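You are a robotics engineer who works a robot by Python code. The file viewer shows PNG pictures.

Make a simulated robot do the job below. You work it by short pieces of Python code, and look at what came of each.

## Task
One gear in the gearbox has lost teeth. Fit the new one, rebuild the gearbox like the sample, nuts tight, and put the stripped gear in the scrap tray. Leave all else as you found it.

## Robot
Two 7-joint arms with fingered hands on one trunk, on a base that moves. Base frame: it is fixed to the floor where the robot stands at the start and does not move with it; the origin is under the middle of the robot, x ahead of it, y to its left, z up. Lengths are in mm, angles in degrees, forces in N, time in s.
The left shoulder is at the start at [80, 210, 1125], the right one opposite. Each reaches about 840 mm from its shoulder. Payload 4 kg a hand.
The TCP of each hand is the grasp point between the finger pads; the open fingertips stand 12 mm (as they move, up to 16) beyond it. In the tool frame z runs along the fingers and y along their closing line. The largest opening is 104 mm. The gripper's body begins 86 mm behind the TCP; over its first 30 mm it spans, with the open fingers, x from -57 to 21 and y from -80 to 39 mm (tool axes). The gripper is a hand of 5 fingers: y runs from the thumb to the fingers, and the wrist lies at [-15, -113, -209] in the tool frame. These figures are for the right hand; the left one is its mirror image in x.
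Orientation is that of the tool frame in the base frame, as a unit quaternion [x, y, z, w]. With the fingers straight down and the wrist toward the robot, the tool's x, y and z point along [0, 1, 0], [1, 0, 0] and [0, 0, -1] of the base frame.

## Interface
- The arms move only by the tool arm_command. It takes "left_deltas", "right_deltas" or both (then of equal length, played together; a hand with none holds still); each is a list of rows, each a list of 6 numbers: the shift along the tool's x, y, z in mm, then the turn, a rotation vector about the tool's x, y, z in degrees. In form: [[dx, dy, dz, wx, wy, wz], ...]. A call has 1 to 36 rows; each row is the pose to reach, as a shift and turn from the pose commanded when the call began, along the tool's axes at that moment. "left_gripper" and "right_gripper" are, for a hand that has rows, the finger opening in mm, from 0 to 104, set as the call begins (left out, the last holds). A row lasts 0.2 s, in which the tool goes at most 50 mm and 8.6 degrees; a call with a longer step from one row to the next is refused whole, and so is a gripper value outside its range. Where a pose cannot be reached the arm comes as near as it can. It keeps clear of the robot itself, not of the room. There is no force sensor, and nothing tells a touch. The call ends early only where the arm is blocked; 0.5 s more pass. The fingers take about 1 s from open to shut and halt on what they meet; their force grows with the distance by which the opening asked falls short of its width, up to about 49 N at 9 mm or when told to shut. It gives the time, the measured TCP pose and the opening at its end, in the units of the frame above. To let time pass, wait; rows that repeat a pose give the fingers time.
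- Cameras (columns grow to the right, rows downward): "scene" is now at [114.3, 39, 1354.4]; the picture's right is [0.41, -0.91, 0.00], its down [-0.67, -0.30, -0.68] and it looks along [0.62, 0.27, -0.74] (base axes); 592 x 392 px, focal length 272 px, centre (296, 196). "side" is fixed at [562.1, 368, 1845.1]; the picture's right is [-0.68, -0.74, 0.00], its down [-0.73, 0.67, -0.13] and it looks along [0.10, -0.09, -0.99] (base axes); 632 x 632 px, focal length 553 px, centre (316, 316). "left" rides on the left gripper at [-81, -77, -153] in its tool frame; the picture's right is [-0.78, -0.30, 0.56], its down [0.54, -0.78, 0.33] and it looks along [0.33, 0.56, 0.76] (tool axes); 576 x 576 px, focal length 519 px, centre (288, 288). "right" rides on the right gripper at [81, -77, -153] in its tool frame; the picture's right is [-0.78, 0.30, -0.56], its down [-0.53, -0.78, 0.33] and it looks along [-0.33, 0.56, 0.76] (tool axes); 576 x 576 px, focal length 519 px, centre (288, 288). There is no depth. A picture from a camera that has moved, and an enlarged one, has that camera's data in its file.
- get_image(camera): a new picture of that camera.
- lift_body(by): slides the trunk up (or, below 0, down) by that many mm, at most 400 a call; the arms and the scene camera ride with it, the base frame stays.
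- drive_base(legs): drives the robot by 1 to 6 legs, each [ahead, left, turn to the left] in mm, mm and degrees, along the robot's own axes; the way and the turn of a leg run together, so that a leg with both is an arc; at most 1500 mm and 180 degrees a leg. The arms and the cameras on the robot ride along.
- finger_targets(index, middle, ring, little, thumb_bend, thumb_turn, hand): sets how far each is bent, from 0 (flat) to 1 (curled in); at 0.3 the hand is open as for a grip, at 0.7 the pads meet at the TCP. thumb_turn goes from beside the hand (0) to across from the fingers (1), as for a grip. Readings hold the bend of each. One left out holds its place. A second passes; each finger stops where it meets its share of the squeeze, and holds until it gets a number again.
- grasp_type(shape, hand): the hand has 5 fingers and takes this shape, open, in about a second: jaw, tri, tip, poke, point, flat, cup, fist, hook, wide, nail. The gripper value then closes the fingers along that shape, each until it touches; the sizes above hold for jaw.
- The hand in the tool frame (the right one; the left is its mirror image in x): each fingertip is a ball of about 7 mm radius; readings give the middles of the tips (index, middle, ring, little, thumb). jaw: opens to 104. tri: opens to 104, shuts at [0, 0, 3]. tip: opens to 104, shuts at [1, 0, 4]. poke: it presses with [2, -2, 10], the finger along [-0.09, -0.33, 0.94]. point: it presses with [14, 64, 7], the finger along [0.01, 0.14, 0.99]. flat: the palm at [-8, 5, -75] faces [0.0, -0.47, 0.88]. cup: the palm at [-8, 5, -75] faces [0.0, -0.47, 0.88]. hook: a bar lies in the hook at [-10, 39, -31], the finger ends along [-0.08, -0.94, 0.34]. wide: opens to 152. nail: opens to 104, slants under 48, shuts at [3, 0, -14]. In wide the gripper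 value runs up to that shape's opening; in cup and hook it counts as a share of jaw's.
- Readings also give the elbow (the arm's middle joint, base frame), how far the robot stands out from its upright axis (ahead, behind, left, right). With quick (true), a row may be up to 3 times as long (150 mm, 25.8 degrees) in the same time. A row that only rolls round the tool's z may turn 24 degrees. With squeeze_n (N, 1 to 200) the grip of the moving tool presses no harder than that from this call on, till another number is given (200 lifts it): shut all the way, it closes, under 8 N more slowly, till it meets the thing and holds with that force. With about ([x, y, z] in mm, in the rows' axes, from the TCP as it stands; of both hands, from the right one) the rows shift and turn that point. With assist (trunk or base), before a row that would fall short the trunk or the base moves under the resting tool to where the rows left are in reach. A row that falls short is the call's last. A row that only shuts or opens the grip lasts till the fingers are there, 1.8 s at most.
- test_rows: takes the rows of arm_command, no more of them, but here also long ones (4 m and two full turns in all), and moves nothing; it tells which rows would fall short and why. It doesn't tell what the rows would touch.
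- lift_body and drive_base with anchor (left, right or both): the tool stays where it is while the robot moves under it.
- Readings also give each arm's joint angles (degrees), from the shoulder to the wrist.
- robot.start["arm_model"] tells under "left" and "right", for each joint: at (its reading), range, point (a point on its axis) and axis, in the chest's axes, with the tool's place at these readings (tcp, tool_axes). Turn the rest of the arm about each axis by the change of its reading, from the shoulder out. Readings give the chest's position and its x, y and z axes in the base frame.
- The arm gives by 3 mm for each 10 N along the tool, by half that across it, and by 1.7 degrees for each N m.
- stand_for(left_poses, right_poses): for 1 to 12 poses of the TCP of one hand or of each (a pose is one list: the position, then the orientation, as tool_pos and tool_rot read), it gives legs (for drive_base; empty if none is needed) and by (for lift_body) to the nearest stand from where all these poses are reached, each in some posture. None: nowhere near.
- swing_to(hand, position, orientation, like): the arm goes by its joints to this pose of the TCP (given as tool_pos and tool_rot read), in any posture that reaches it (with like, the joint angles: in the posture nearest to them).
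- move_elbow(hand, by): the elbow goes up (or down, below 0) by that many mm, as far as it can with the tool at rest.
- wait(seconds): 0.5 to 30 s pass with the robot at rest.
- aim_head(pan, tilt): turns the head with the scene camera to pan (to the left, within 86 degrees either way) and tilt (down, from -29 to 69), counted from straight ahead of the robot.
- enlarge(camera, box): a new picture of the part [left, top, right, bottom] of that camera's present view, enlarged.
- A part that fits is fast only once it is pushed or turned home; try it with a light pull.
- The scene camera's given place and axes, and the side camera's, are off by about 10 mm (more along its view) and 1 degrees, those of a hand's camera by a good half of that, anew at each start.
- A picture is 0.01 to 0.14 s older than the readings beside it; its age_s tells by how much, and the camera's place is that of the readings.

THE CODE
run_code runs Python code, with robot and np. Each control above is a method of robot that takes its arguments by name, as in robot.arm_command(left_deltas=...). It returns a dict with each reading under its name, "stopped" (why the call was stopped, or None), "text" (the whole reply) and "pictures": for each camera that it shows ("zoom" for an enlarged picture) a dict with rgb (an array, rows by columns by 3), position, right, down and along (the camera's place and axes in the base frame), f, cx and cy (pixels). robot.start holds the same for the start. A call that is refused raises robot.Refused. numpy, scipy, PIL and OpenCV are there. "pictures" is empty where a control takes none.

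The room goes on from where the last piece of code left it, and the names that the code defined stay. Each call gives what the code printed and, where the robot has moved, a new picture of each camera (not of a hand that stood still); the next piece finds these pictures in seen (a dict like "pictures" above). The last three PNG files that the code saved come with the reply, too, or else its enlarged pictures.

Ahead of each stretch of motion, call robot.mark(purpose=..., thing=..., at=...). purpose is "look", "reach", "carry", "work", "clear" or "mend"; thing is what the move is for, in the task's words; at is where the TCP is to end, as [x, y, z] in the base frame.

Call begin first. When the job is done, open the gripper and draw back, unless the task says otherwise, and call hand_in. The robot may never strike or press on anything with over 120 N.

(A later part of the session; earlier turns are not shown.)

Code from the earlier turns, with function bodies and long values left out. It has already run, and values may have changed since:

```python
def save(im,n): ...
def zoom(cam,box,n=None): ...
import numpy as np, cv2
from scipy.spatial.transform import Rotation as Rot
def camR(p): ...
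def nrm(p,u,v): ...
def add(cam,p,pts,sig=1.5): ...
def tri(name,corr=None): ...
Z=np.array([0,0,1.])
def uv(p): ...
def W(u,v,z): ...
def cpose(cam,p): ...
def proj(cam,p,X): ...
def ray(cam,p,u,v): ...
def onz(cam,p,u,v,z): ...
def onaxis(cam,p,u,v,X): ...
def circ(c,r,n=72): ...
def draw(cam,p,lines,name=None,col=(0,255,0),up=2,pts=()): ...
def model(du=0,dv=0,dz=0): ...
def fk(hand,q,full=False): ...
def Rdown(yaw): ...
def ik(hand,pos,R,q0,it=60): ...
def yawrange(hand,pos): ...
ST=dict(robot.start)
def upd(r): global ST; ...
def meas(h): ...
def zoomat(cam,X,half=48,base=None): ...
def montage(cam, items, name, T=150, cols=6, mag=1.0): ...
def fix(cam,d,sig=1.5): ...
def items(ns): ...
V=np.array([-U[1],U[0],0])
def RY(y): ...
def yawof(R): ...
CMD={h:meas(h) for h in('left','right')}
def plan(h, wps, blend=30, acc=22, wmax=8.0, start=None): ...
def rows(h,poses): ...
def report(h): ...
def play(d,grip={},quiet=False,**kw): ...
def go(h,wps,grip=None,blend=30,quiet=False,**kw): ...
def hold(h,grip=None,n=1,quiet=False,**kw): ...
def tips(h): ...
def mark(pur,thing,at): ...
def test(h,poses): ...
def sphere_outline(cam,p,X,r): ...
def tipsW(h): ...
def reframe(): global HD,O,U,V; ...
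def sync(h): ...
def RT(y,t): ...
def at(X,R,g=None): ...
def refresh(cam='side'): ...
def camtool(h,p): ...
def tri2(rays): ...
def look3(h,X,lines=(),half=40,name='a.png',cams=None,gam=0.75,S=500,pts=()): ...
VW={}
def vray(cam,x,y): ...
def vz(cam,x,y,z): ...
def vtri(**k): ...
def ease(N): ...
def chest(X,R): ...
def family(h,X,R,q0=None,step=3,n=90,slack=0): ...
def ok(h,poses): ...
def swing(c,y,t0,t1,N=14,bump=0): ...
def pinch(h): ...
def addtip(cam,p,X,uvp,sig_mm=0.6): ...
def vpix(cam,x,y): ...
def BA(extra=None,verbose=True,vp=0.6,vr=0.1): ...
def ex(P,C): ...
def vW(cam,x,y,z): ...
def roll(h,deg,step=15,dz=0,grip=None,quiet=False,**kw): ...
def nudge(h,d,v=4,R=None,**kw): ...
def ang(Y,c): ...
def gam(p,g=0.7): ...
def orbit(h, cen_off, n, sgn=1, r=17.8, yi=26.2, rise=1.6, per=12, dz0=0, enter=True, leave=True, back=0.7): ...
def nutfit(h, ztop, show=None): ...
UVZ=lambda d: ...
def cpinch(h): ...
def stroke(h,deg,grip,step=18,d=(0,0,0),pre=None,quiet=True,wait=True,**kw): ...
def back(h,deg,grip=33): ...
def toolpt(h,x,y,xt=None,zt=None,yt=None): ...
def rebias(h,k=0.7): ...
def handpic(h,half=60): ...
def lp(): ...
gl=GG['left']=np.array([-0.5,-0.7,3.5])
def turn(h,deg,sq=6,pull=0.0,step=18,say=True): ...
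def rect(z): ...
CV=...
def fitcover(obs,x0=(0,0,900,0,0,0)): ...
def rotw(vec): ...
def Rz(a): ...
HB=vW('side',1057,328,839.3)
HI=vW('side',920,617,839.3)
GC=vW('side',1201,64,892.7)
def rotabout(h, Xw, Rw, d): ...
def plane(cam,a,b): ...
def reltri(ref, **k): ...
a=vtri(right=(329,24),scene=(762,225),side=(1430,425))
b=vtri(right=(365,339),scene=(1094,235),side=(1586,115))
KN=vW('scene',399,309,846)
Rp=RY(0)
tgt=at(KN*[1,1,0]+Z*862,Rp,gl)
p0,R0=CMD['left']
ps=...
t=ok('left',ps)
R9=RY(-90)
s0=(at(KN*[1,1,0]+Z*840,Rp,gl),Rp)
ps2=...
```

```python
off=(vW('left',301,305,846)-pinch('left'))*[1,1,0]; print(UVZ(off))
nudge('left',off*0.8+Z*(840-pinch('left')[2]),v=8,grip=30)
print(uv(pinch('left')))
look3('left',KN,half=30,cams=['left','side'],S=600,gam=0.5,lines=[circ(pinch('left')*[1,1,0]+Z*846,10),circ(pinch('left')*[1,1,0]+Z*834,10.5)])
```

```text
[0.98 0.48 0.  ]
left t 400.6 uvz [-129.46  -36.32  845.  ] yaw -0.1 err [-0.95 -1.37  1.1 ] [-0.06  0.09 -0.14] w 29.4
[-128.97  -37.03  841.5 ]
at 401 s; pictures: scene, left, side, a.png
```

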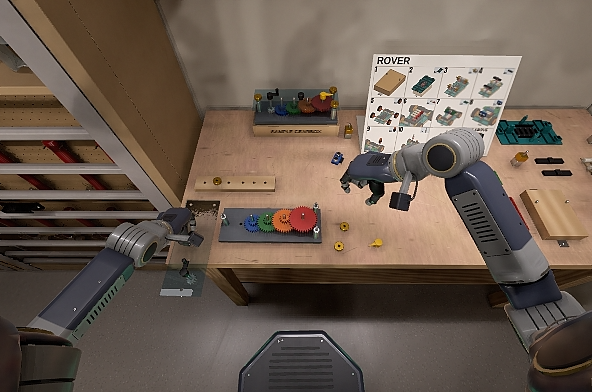

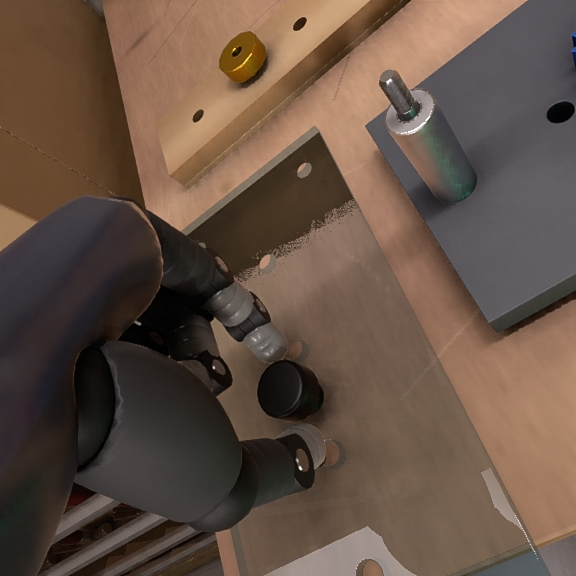

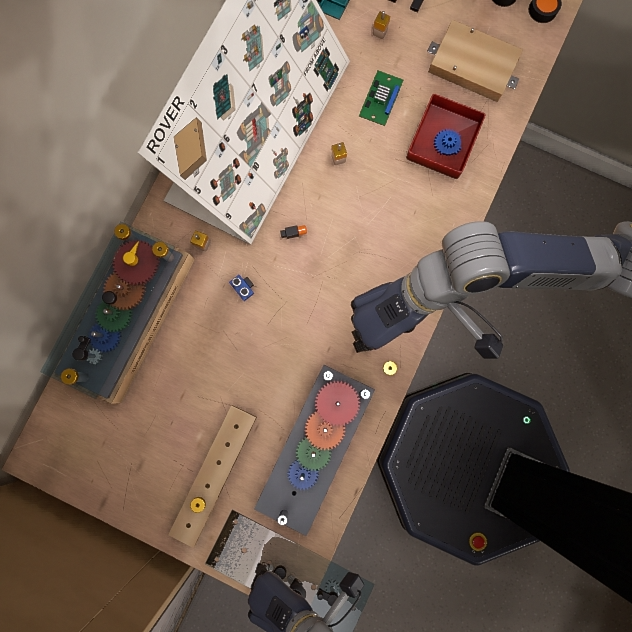

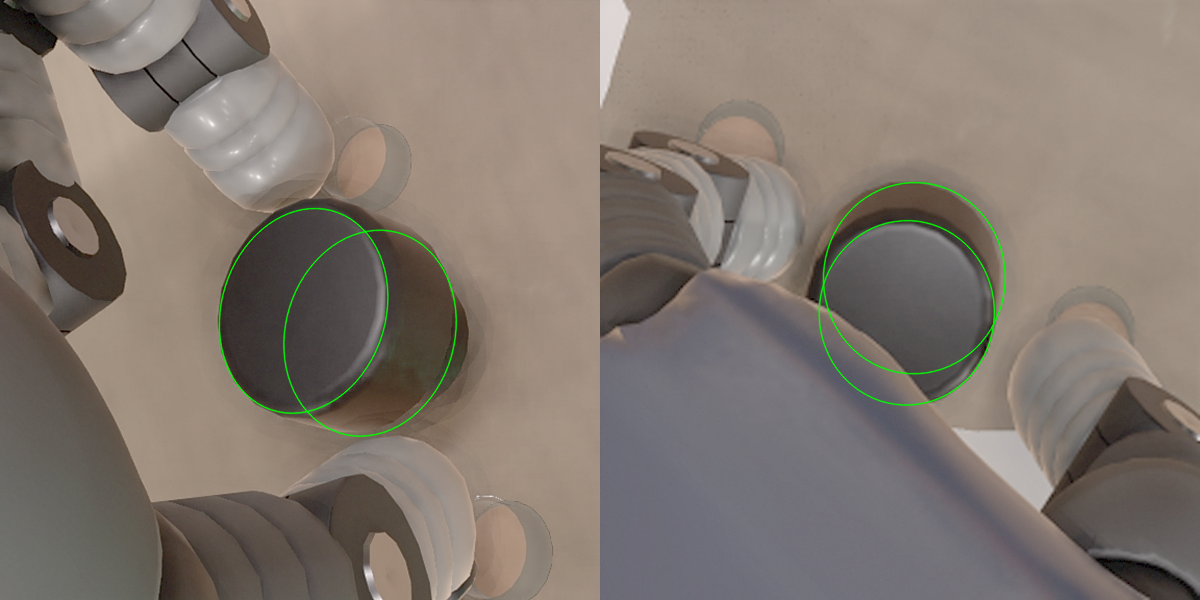

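```python
nudge('left',-Z*1.8+V*0.6,v=3)
hold('left',0,n=2,squeeze_n=12)
print(uv(pinch('left')),tips('left'))
if 12<ST['left_gripper_width']<21:
    mark('carry','cover',at(W(104.5,0.4,901),R9,gl))
    c=cpinch('left'); Ru=rotw([-3.5,0,0])@Rp
    ps=plan('left',[(at(c+Z*10,Ru,gl),Ru,5),(at(c+Z*45-V*4,Ru,gl),Ru,12),(at(c+Z*150-V*4,Ru,gl),Ru,22)],blend=8,acc=10)
    print(len(ps)); play({'left':ps})
    print(uv(pinch('left')),tips('left'))
    look3('left',pinch('left')-Z*20,half=160,cams=['scene','side'],S=800,gam=0.7)
```

```text
left t 401.2 uvz [-130.16  -35.08  842.8 ] yaw -0.1 err [-1.65 -0.73  0.7 ] [-0.06  0.09 -0.14] w 30.3
left t 402.9 uvz [-130.55  -35.25  843.  ] yaw -0.1 err [-2.04 -0.9   0.9 ] [ 0.09  0.06 -0.14] w 16.6
[-130.06  -35.95  839.5 ] [[ -1.   14.7   4.1]
 [  9.1  -4.  -53.6]
 [ -0.1 -15.6   2. ]]
11
left t 405.5 uvz [-130.42  -37.67  993.4 ] yaw 0.1 err [-1.91  0.47  1.35] [-0.06 -0.07  0.11] w 16.5
[-129.91  -38.58  989.95] [[ -1.   14.7   4.1]
 [  7.7  -2.8 -59.2]
 [ -0.1 -15.6   2. ]]
at 406 s; pictures: scene, left, side, a.png
```

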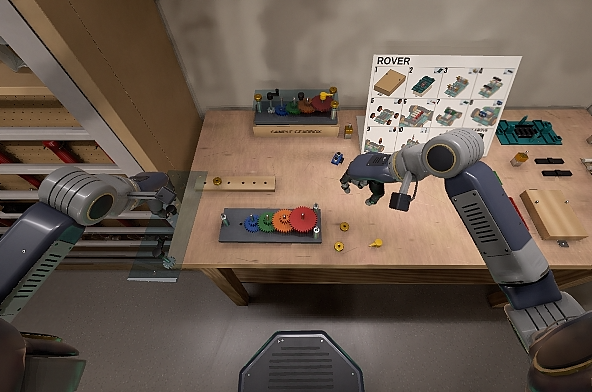

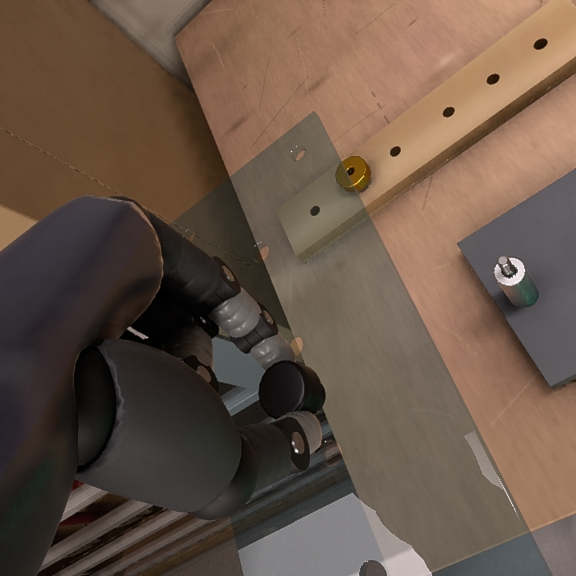

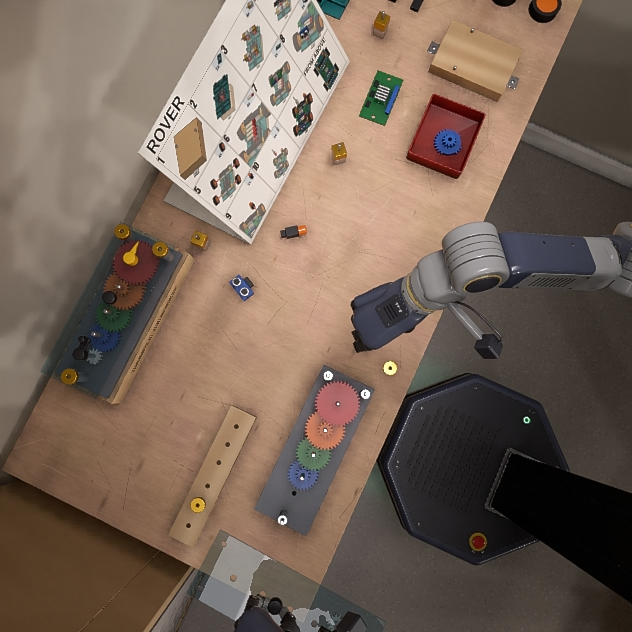

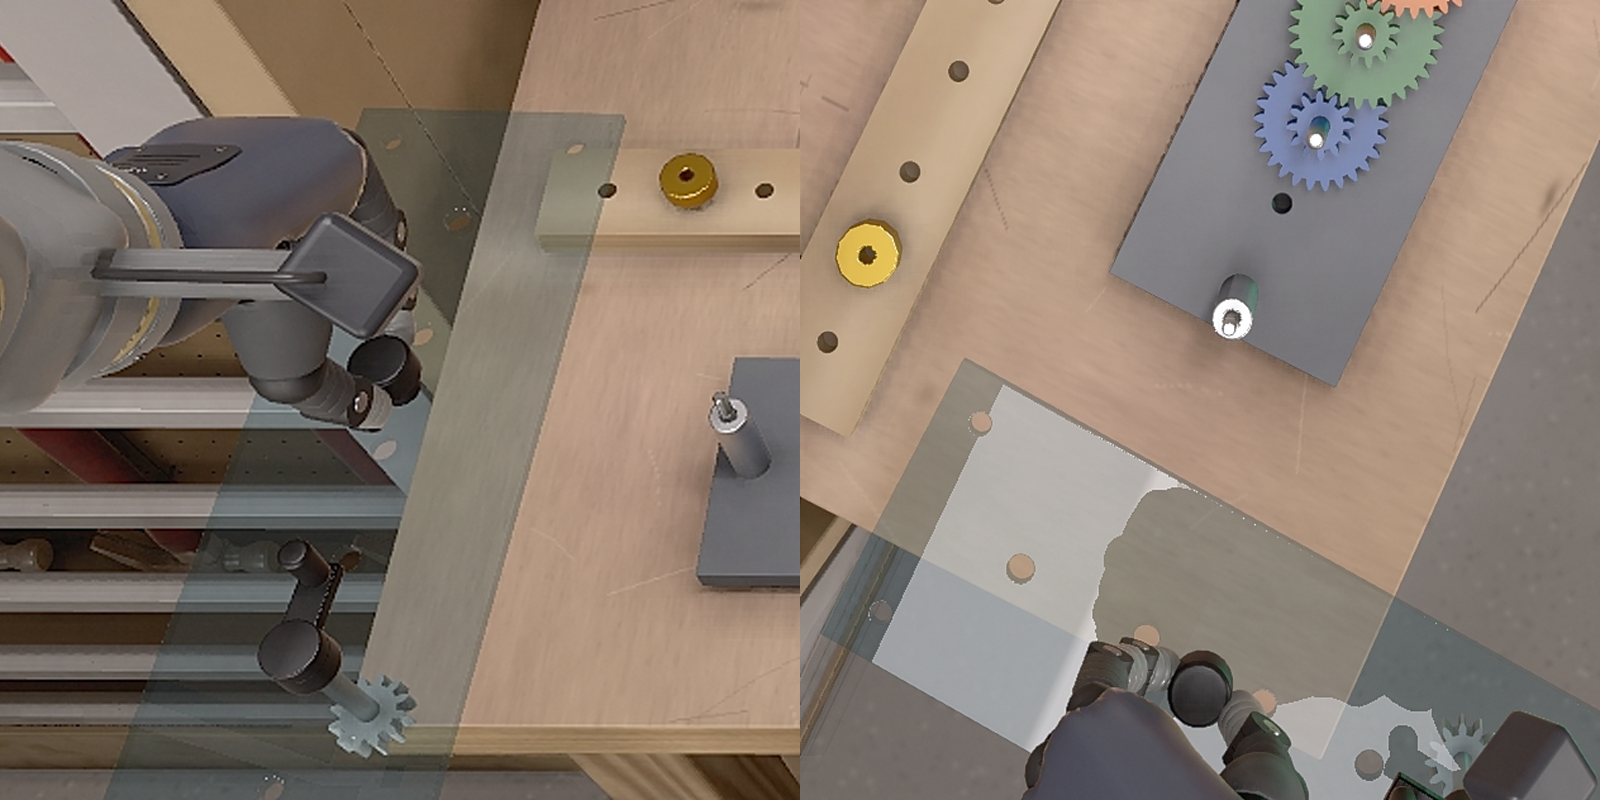

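```python
obs=[(n_,vray('scene',*xy)) for n_,xy in dict(FR=(363,108),NR=(620,114),hB=(389,141),hC=(572,146),hR=(455,217),knob=(381,362),hA=(270,787)).items()]
obs+=[(n_,vray('side',*xy)) for n_,xy in dict(NR=(961,363),FR=(820,638),hC=(980,423),hB=(879,611),hR=(1020,569),knob=(1199,697),hBl=(1368,766)).items()]
x,Tc=fitcover(obs,(-232,-38,975,0,0,90))
Rc=Rot.from_rotvec(np.radians(x[3:])).as_matrix(); print('long axis',Rc[:,0],'normal',Rc[:,2], uv(Tc(CV['knob'])))
```

```text
cover shift,z [-229.95  -38.87  977.49] rot u,v,z [-0.78  0.2  88.25] rms 0.76 | A [-131.31 -181.79  979.03] B [-159.6    71.17  976.08] C [-87.64  68.98 976.56]
long axis [ 0.03  1.   -0.01] normal [-0.01  0.01  1.  ] [-127.07  -38.65  997.49]
at 406 s; pictures: none, as the robot has not moved
```

```python
kn=Tc((103,0,0)); c0=CMD['left']
p1,R1_=rotabout('left',kn,rotw([0,0,-88.3])@rotw([0.4,0,0]),W(104.5,0.45,kn[2])-kn)
ps=plan('left',[(p1,R1_,22),(p1-Z*(kn[2]-917),R1_,12)],blend=14,acc=8,wmax=7)
t=ok('left',ps); print(len(ps),t)
if 'every' in t:
    play({'left':ps})
    print(uv(pinch('left')),tips('left'),ST['left_elbow'])
    look3('left',W(86,0,905),half=165,cams=['scene','side'],S=900,gam=0.7)
```

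```text
20 every row is in reach
left t 410.1 uvz [108.14   2.51 931.5 ] yaw -88.2 err [ 0.74 -0.97 -0.07] [-0.21 -0.14  0.07] w 16.6
[107.27   1.97 928.04] [[ -1.   14.7   4.1]
 [  7.7  -2.8 -59.2]
 [ -1.5 -16.2   2.9]] [204.1, 650.1, 1176.5]
at 410 s; pictures: scene, left, side, a.png
```

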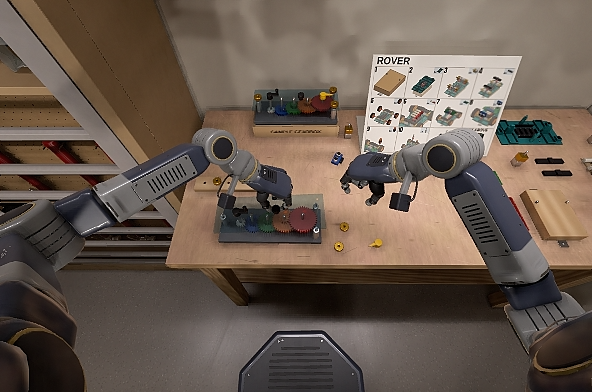

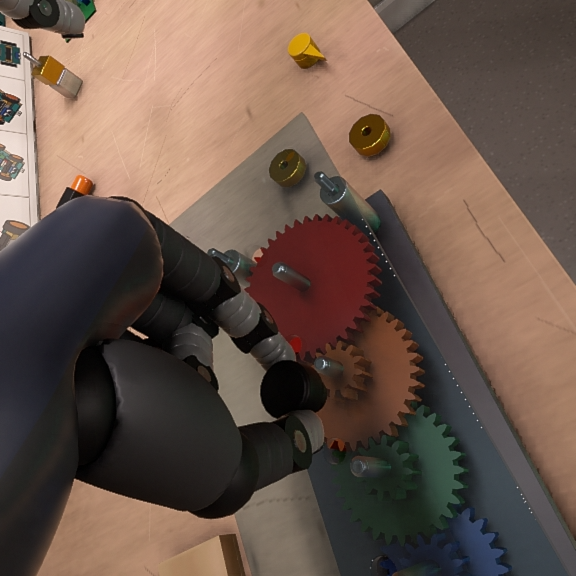

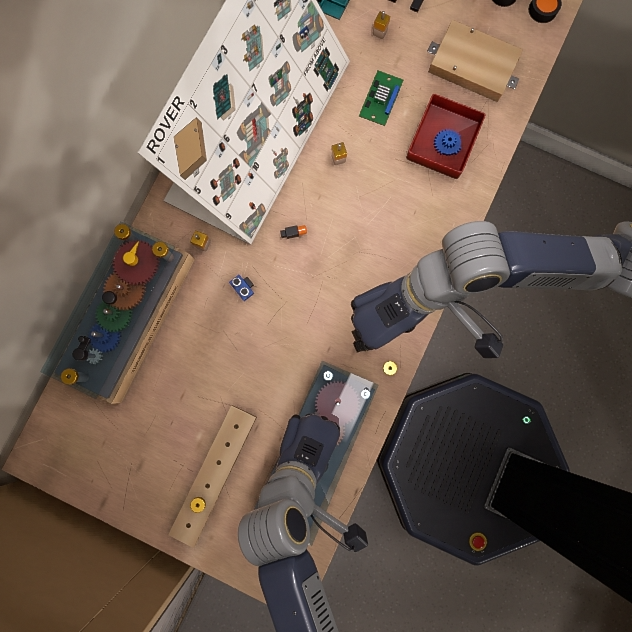

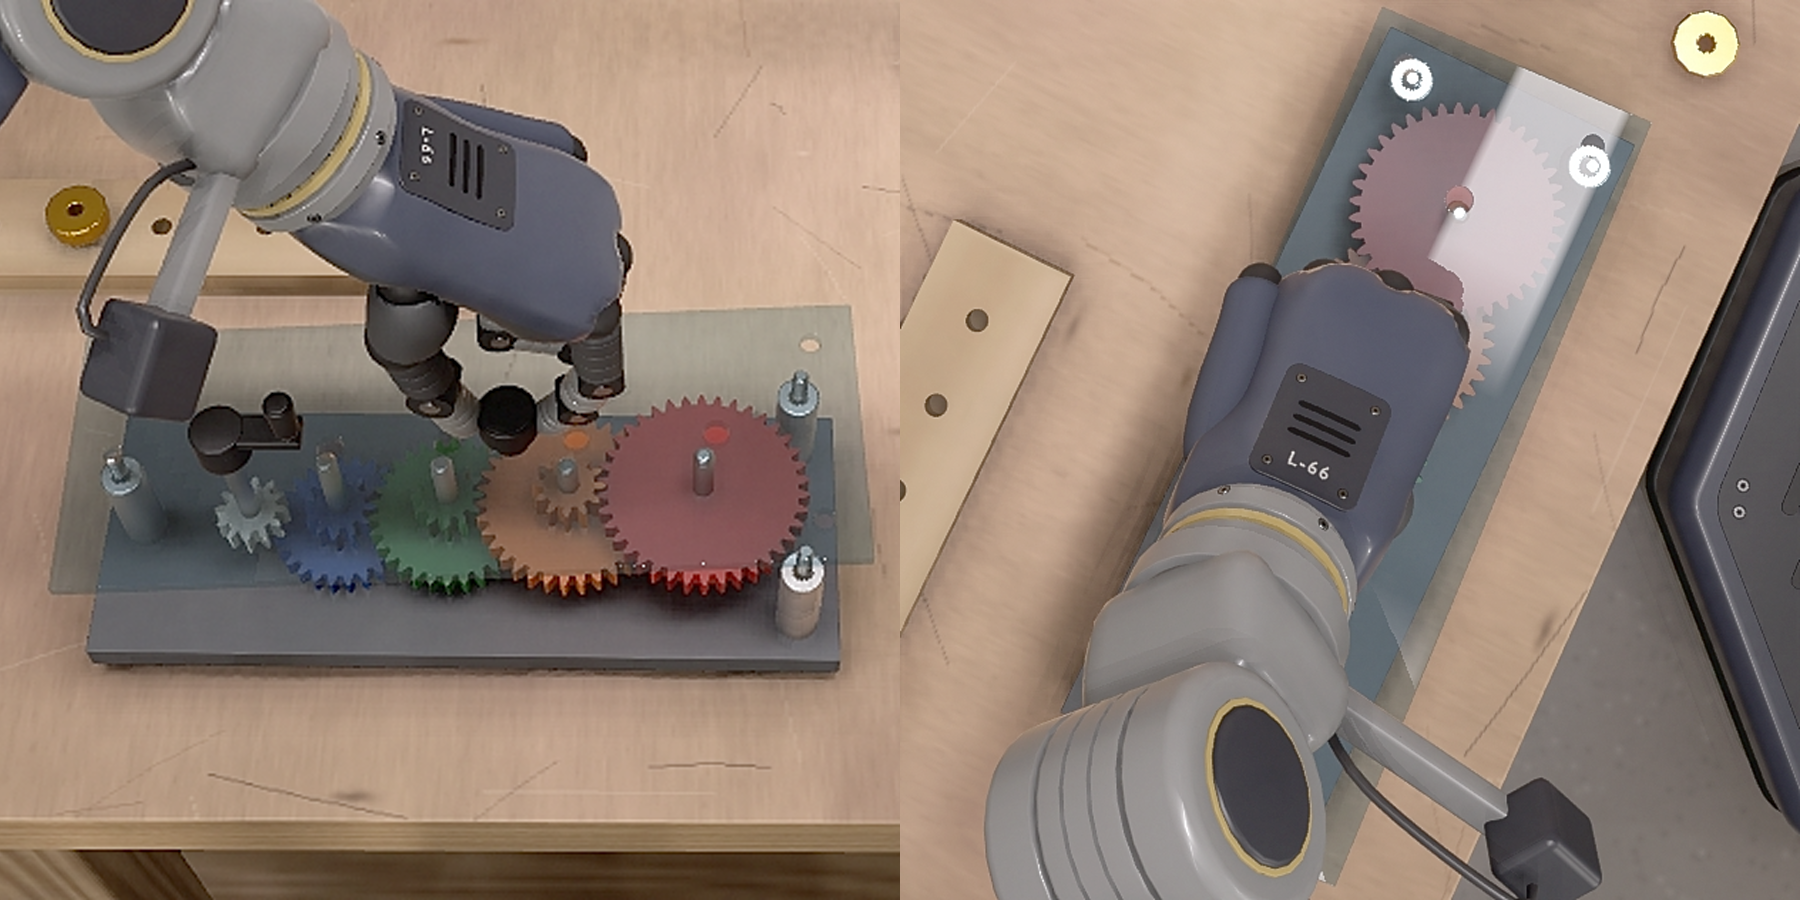

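```python
obs=[(n_,vray('scene',*xy)) for n_,xy in dict(FR=(850,305),NR=(875,560),NL=(49,590),FL=(84,340),knob=(508,410),hB=(811,343),hC=(826,519),hR=(717,430)).items()]
obs+=[(n_,vray('side',*xy)) for n_,xy in dict(FR=(1382,7),NR=(1652,121),NL=(1335,886),hC=(1593,146),hR=(1460,199)).items()]
x,Tc=fitcover(obs,(2,0,915,0,0,0))
look3('left',W(195,0,905),half=62,cams=['right','scene','side'],S=660,gam=0.7,name='b.png'); VR=dict(VW)
look3('left',W(-15,0,885),half=48,cams=['scene'],S=900,gam=0.7)
```

```text
cover shift,z [  6.21  -0.69 913.73] rot u,v,z [-1.17 -0.96  2.47] rms 0.64 | A [-33.64  -6.87 911.41] B [216.55  39.97 914.76] C [219.64 -31.94 916.26]
at 410 s; pictures: b.png, a.png
```

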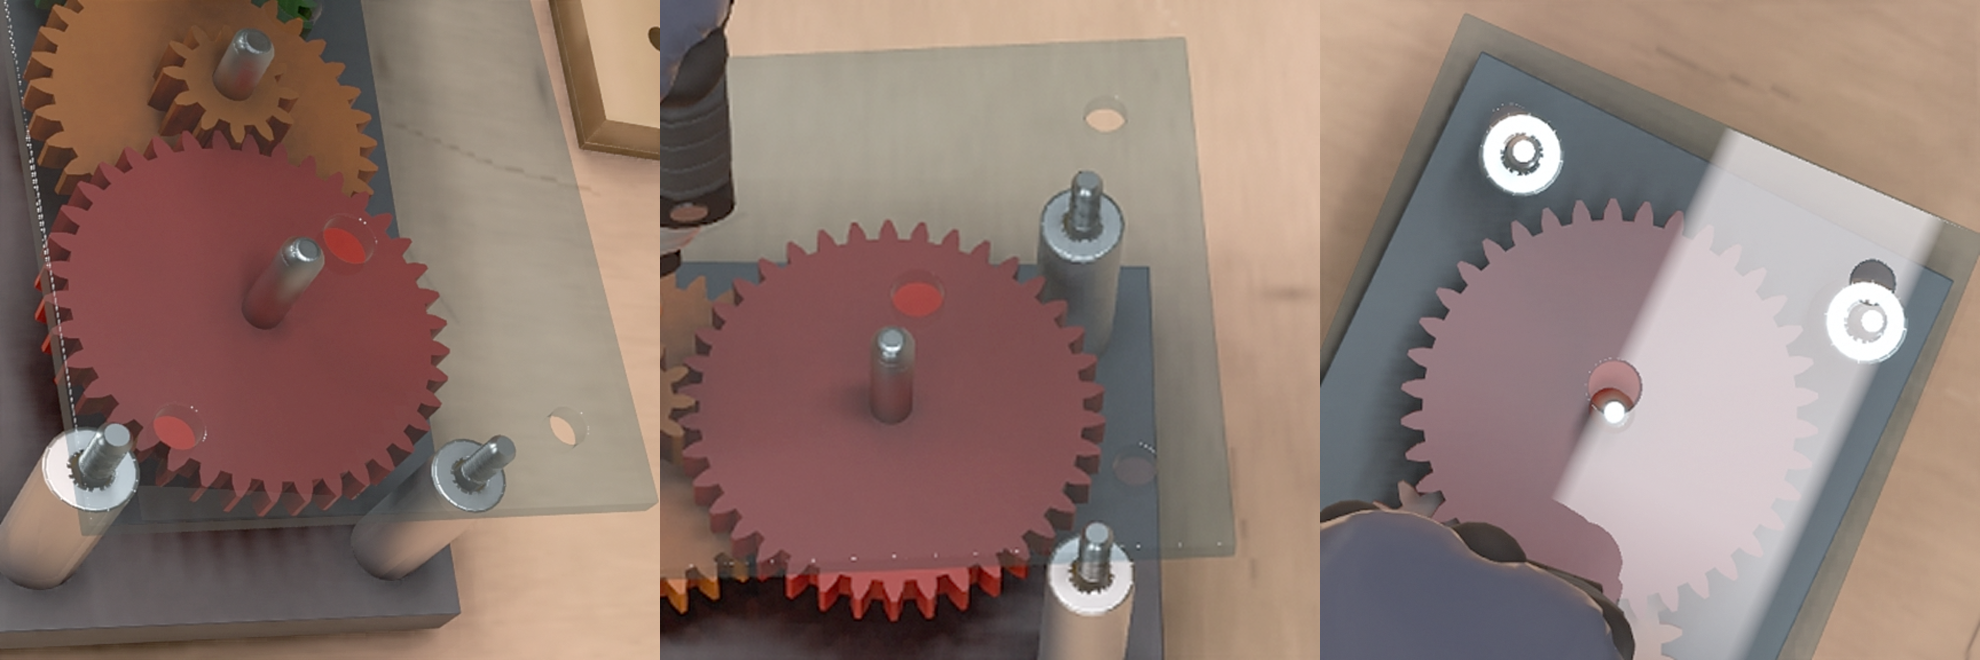

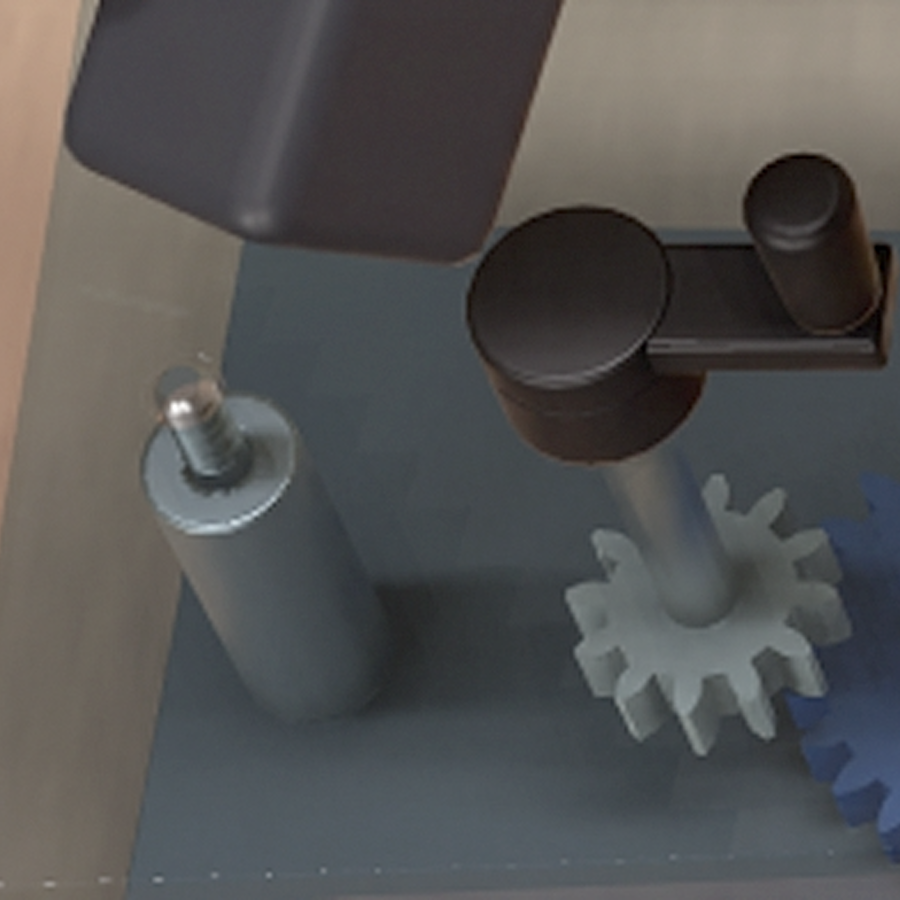

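```python
VA=dict(VW); VW.update(VR)
SB=vtri(right=(500,446),scene=(1087,181),side=(1522,151)); SC=vtri(right=(114,437),scene=(1097,533),side=(1872,320)); SR=vtri(right=(303,250),scene=(892,339),side=(1614,411))
obs=[(n_,vray('right',*xy)) for n_,xy in dict(hB=(572,421),hC=(183,421),hR=(352,236),FR=(658,502)).items()]
obs+=[(n_,vray('scene',*xy)) for n_,xy in dict(hB=(1105,112),hC=(1136,461),hR=(917,292),FR=(1186,37)).items()]
obs+=[(n_,vray('side',*xy)) for n_,xy in dict(hC=(1873,281),hR=(1615,384),FR=(1466,13)).items()]
VW.update(VA); obs+=[('hA',vray('scene',184,386)),((0,0,16),vray('scene',569,296))]
x,Tc=fitcover(obs+[o_ for o_ in []],(6,0,914,0,0,2))
SA=W(-38.9,0.55,898)
```

```text
tri [213.68  35.86 897.  ] [0.89, 0.65, 0.28]
tri [213.69 -36.46 897.72] [0.78, 0.6, 0.27]
tri [177.58  -0.2  901.8 ] [0.89, 0.65, 0.41]
cover shift,z [  6.03  -0.79 914.79] rot u,v,z [-1.69 -1.11  2.44] rms 0.45 | A [-33.81  -6.91 912.11] B [216.4   39.82 915.76] C [219.43 -32.08 917.92]
at 410 s; pictures: none, as the robot has not moved
```

```python
kn=Tc((103,0,0))
p1,R1_=rotabout('left',kn,rotw([1.5,1.0,0])@rotw([0,0,-2.65]),W(104.5,0.05,909.3)-kn)
go('left',[(p1,R1_,3)])
print(uv(pinch('left')),tips('left'))
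look3('left',W(195,0,903),half=56,cams=['right','scene','side'],S=660,gam=0.7,name='b.png'); VR=dict(VW)
look3('left',W(-15,0,885),half=48,cams=['scene'],S=800,gam=0.7); VA=dict(VW)
```

```text
left t 411.6 uvz [102.97   3.02 925.8 ] yaw -90.9 err [-0.33 -0.9  -0.36] [ 0.19 -0.   -0.01] w 15.6
[102.01   2.64 922.35] [[ -1.   14.7   4.1]
 [  7.7  -2.8 -59.2]
 [ -0.3 -16.3   2.5]]
at 412 s; pictures: scene, left, side, b.png, a.png
```

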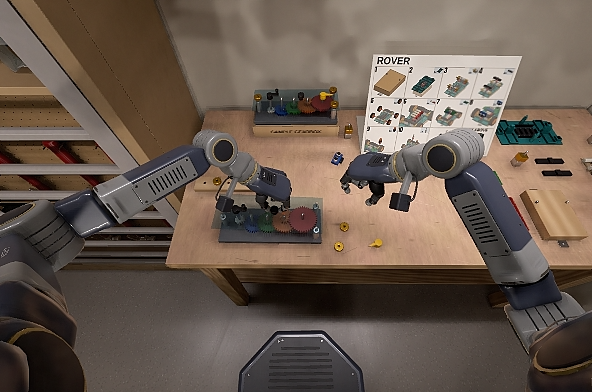

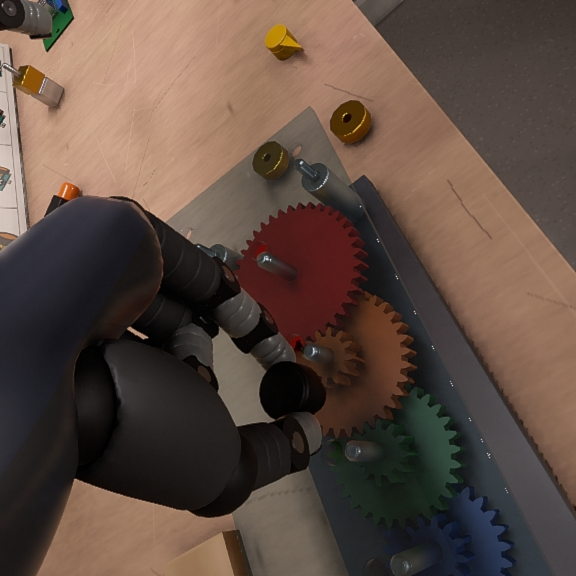

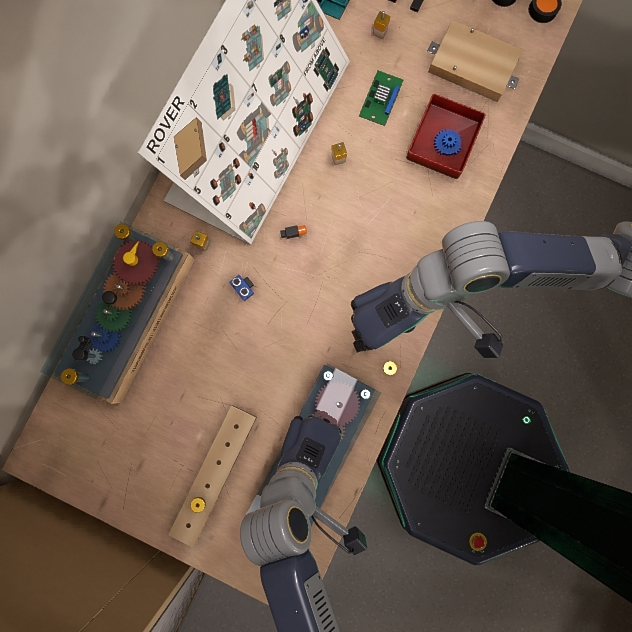

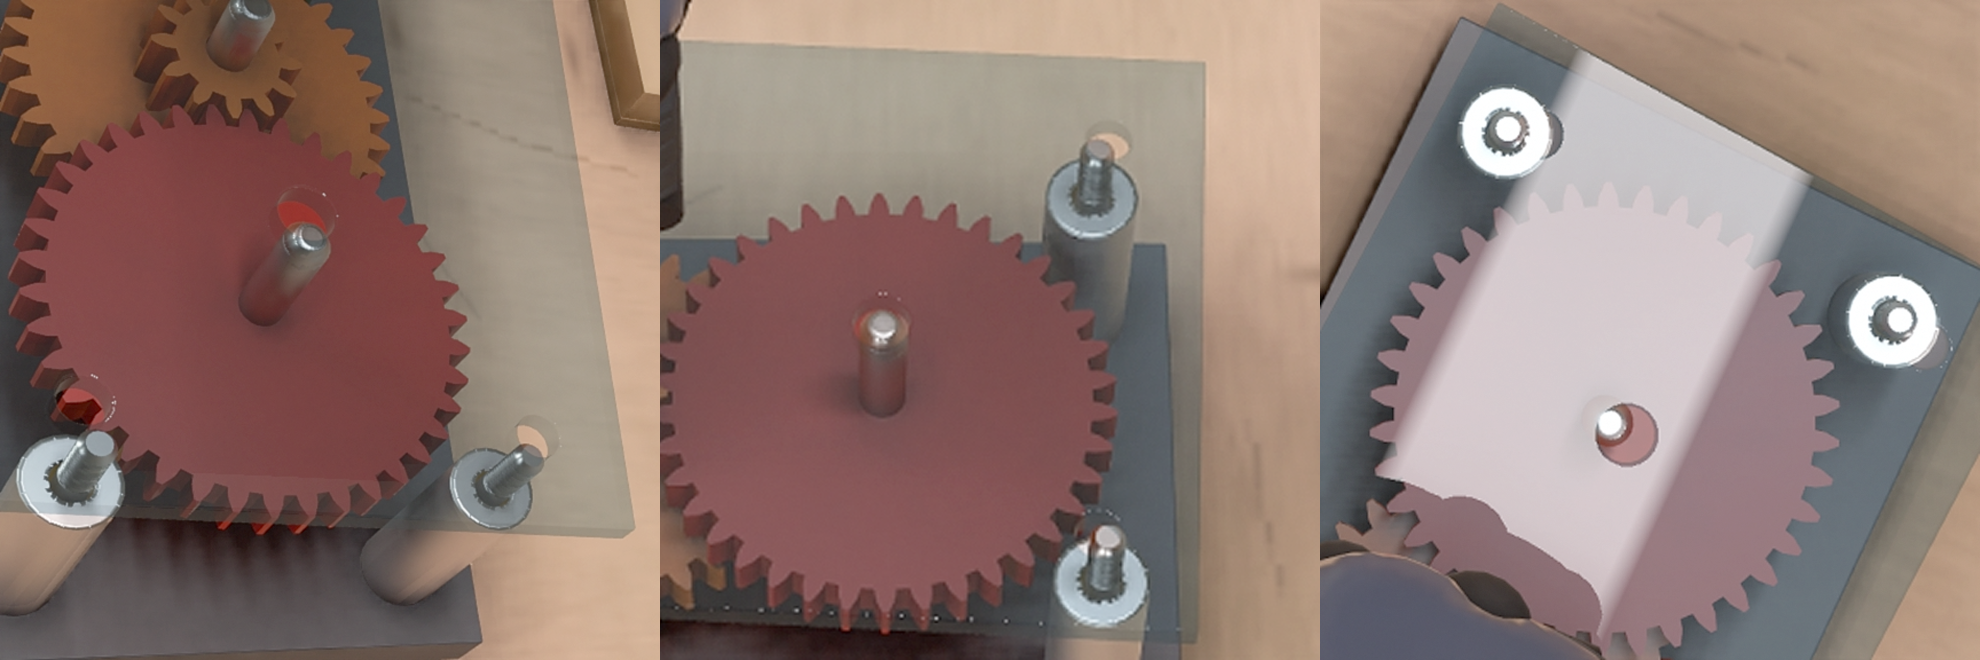

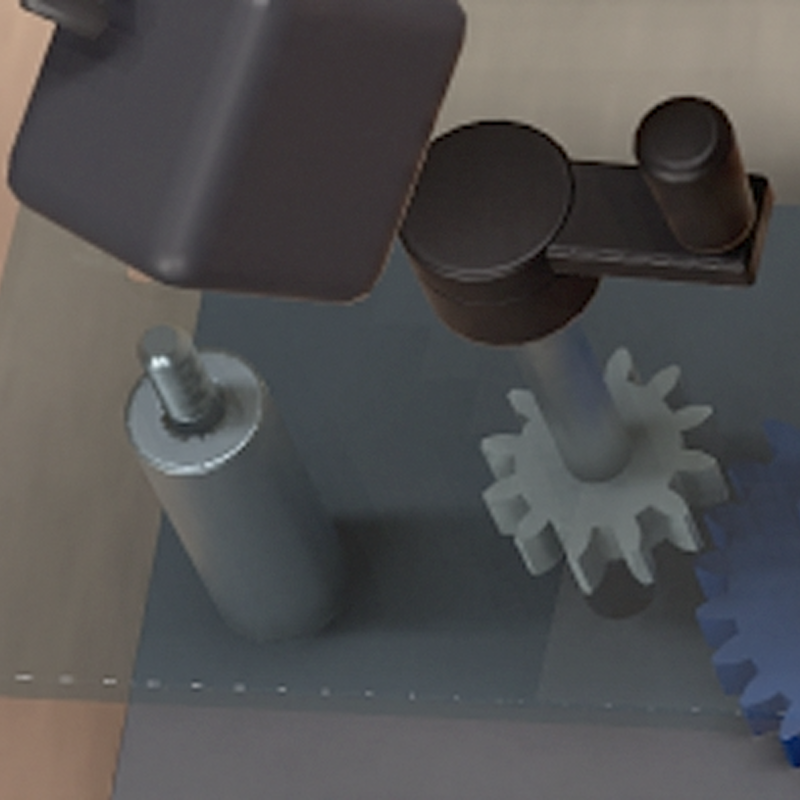

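```python
VW.update(VR)
obs=[(n_,vray('right',*xy)) for n_,xy in dict(hB=(540,433),hC=(88,397),hR=(308,208),FR=(634,528)).items()]
obs+=[(n_,vray('scene',*xy)) for n_,xy in dict(hB=(1109,141),hC=(1104,530),hR=(881,318),FR=(1205,62)).items()]
obs+=[(n_,vray('side',*xy)) for n_,xy in dict(hB=(1540,134),hC=(1927,347),hR=(1627,434),FR=(1499,2)).items()]
VW.update(VA); obs+=[((0,0,16),vray('scene',488,197))]
x,Tc=fitcover(obs,(1,0,909,0,0,-2))
def gaps(Tc):
    for n_,S_ in dict(hA=SA,hR=SR,hB=SB,hC=SC).items(): print(n_,UVZ(Tc(CV[n_])-Z*5-S_).round(1),end='; ')
    print('input tip',UVZ(Tc((0,0,-64.8))-HI).round(1))
gaps(Tc)
```

```text
cover shift,z [  1.39   0.15 909.08] rot u,v,z [-0.78 -0.75 -2.8 ] rms 0.41 | A [-38.43   7.13 907.16] B [215.01  30.78 910.07] C [211.48 -41.13 911.03]
hA [0.5 6.6 4.2]; hR [-0.3 -3.2  3.3]; hB [ 1.3 -5.1  8.1]; hC [-2.2 -4.7  8.3]; input tip [0.9 3.7 3.6]
at 412 s; pictures: none, as the robot has not moved
```

```python
kn=Tc((103,0,0))
p1,R1_=rotabout('left',kn,rotw([0.6,0.3,0])@rotw([0,0,2.4]),W(104.5,0.05,907.8)-kn)
p0,R0=CMD['left']; dR=Rot.from_matrix(R1_@R0.T).as_rotvec()
play({'left':[(p0+(p1-p0)*k,Rot.from_rotvec(dR*k).as_matrix()@R0) for k in (0.3,0.7,1.0)]})
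print(uv(pinch('left')),tips('left'))
look3('left',W(195,0,903),half=56,cams=['right','scene','side'],S=660,gam=0.7,name='b.png'); VR=dict(VW)
look3('left',W(-15,0,885),half=48,cams=['scene'],S=800,gam=0.7); VA=dict(VW)
```

```text
left t 412.6 uvz [103.36   3.19 926.  ] yaw -88.5 err [-0.03 -0.4   1.08] [-0.19 -0.24 -0.1 ] w 15.6
[102.42   2.78 922.55] [[  0.2  14.5   4.2]
 [  7.7  -2.8 -59.2]
 [ -0.3 -16.3   2.5]]
at 413 s; pictures: scene, side, b.png, a.png
```

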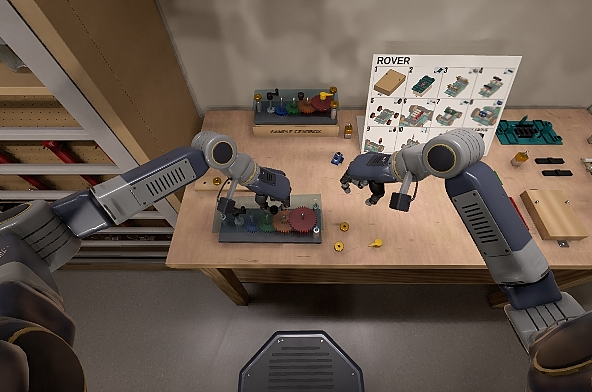

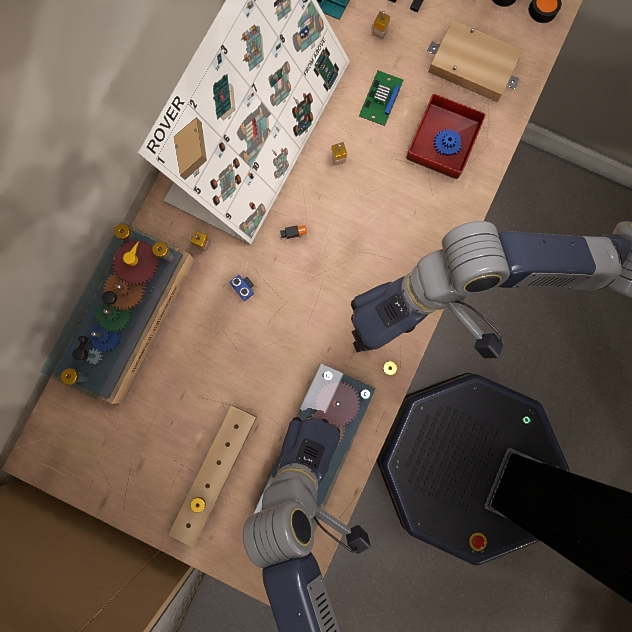

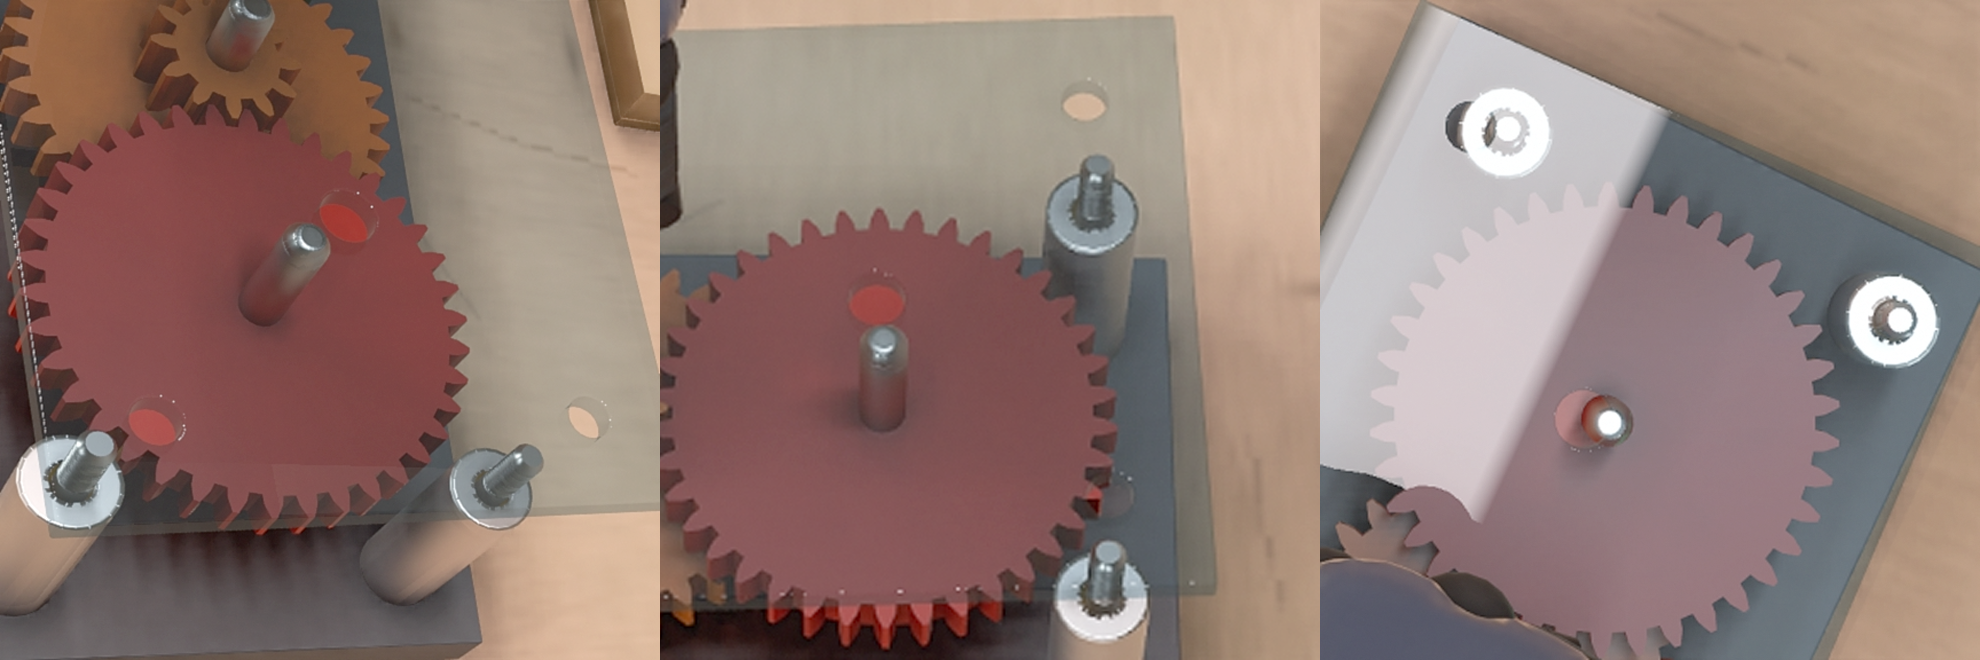

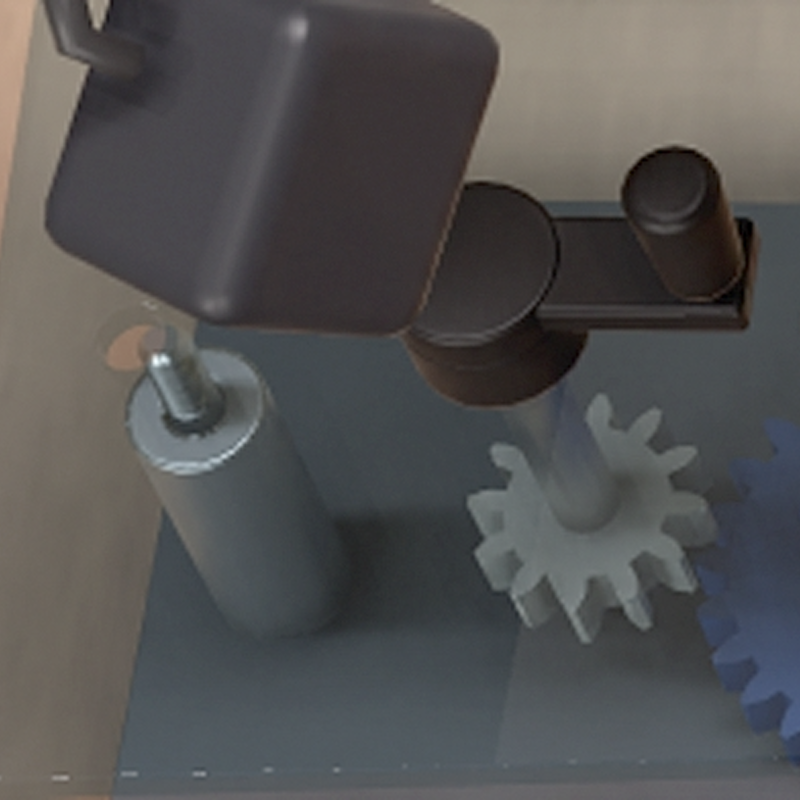

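```python
VW.update(VR)
obs=[(n_,vray('right',*xy)) for n_,xy in dict(hB=(591,413),hC=(159,417),hR=(350,212)).items()]
obs+=[(n_,vray('scene',*xy)) for n_,xy in dict(hB=(1085,99),hC=(1110,491),hR=(878,295),FR=(1173,16)).items()]
obs+=[(n_,vray('side',*xy)) for n_,xy in dict(hB=(1469,126),hR=(1584,419)).items()]
VW.update(VA); obs+=[('hA',vray('scene',128,340))]
x,Tc=fitcover(obs,(1,0,909,0,0,-2)); gaps(Tc)
look3('left',W(195,0,903),half=56,cams=['right','scene','side'],S=660,gam=0.7,name='b.png')
```

```text
cover shift,z [  0.38   1.57 908.48] rot u,v,z [ 1.44 -0.54  2.  ] rms 0.31 | A [-39.52  -3.41 907.07] B [211.05  41.33 910.45] C [213.58 -30.6  908.65]
hA [-0.6 -4.   4.1]; hR [-1.2  4.3  2.4]; hB [-2.6  5.5  8.5]; hC [-0.1  5.9  5.9]; input tip [-0.4 -1.   3.4]
at 413 s; pictures: b.png
```

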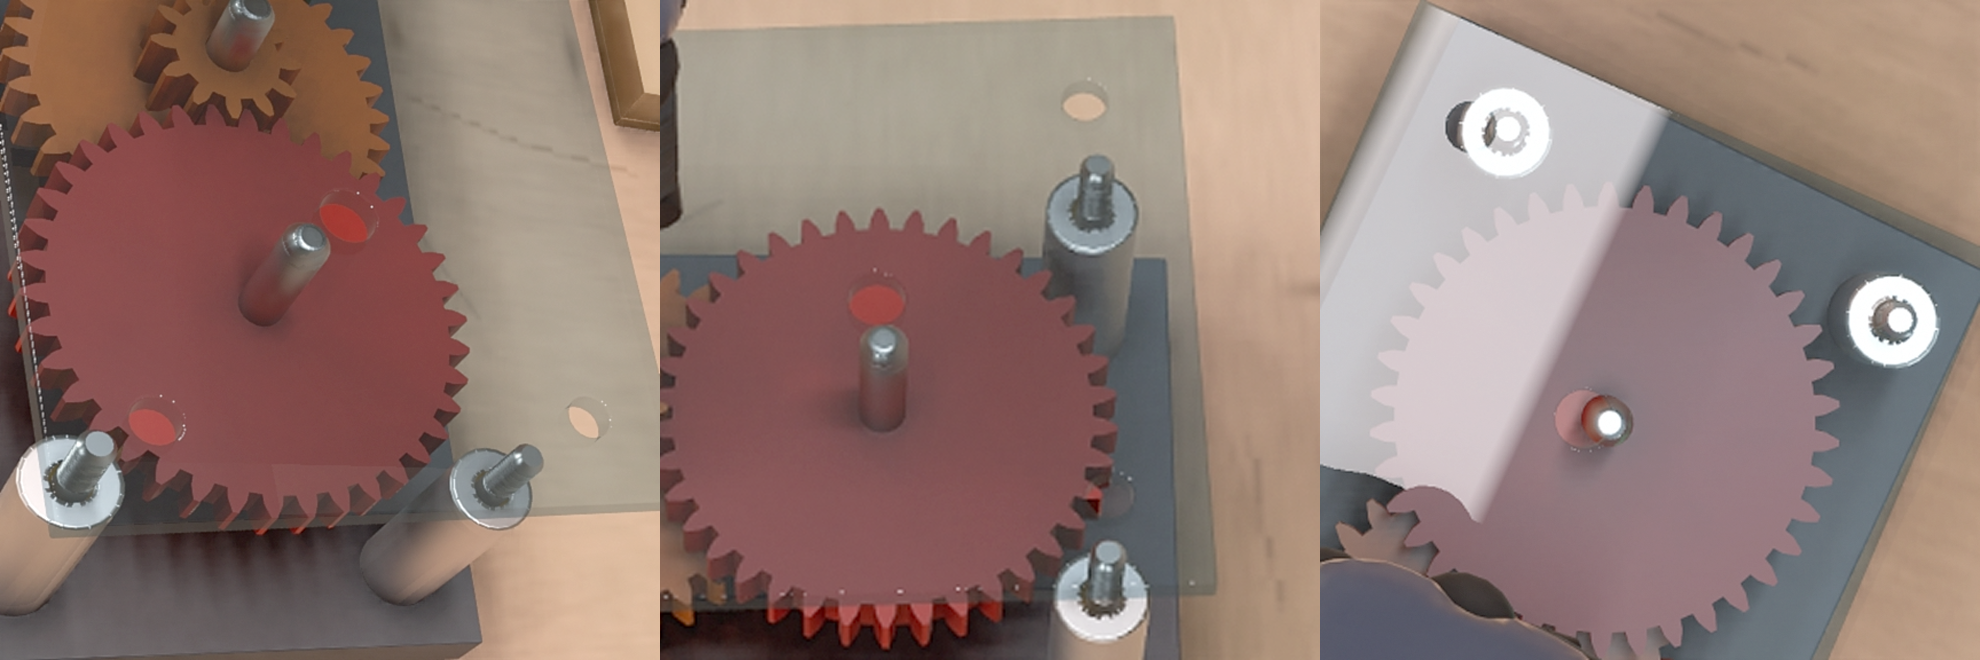

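```python
def glide(h,p1,R1,N):
    p0,R0=CMD[h]; dR=Rot.from_matrix(R1@R0.T).as_rotvec(); ks=0.5-0.5*np.cos(np.pi*np.arange(1,N+1)/N)
    return play({h:[(p0+(p1-p0)*k,Rot.from_rotvec(dR*k).as_matrix()@R0) for k in ks]})
kn=Tc((103,0,0))
p1,R1_=rotabout('left',kn,rotw([-0.5,0.0,0])@rotw([0,0,-1.5]),W(104.4,0.2,906.8)-kn)
glide('left',p1,R1_,7)
print(uv(pinch('left')),tips('left'))
look3('left',W(195,0,903),half=56,cams=['right','scene','side'],S=660,gam=0.7,name='b.png'); VR=dict(VW)
look3('left',W(-15,0,885),half=48,cams=['scene'],S=800,gam=0.7); VA=dict(VW)
```

```text
left t 414.3 uvz [104.43   1.81 922.1 ] yaw -89.9 err [-0.01 -0.56 -1.12] [ 0.14 -0.19  0.01] w 15.5
[103.47   1.41 918.65] [[  0.2  14.5   4.2]
 [  7.7  -2.8 -59.2]
 [ -0.3 -16.3   2.5]]
at 414 s; pictures: scene, side, b.png, a.png
```

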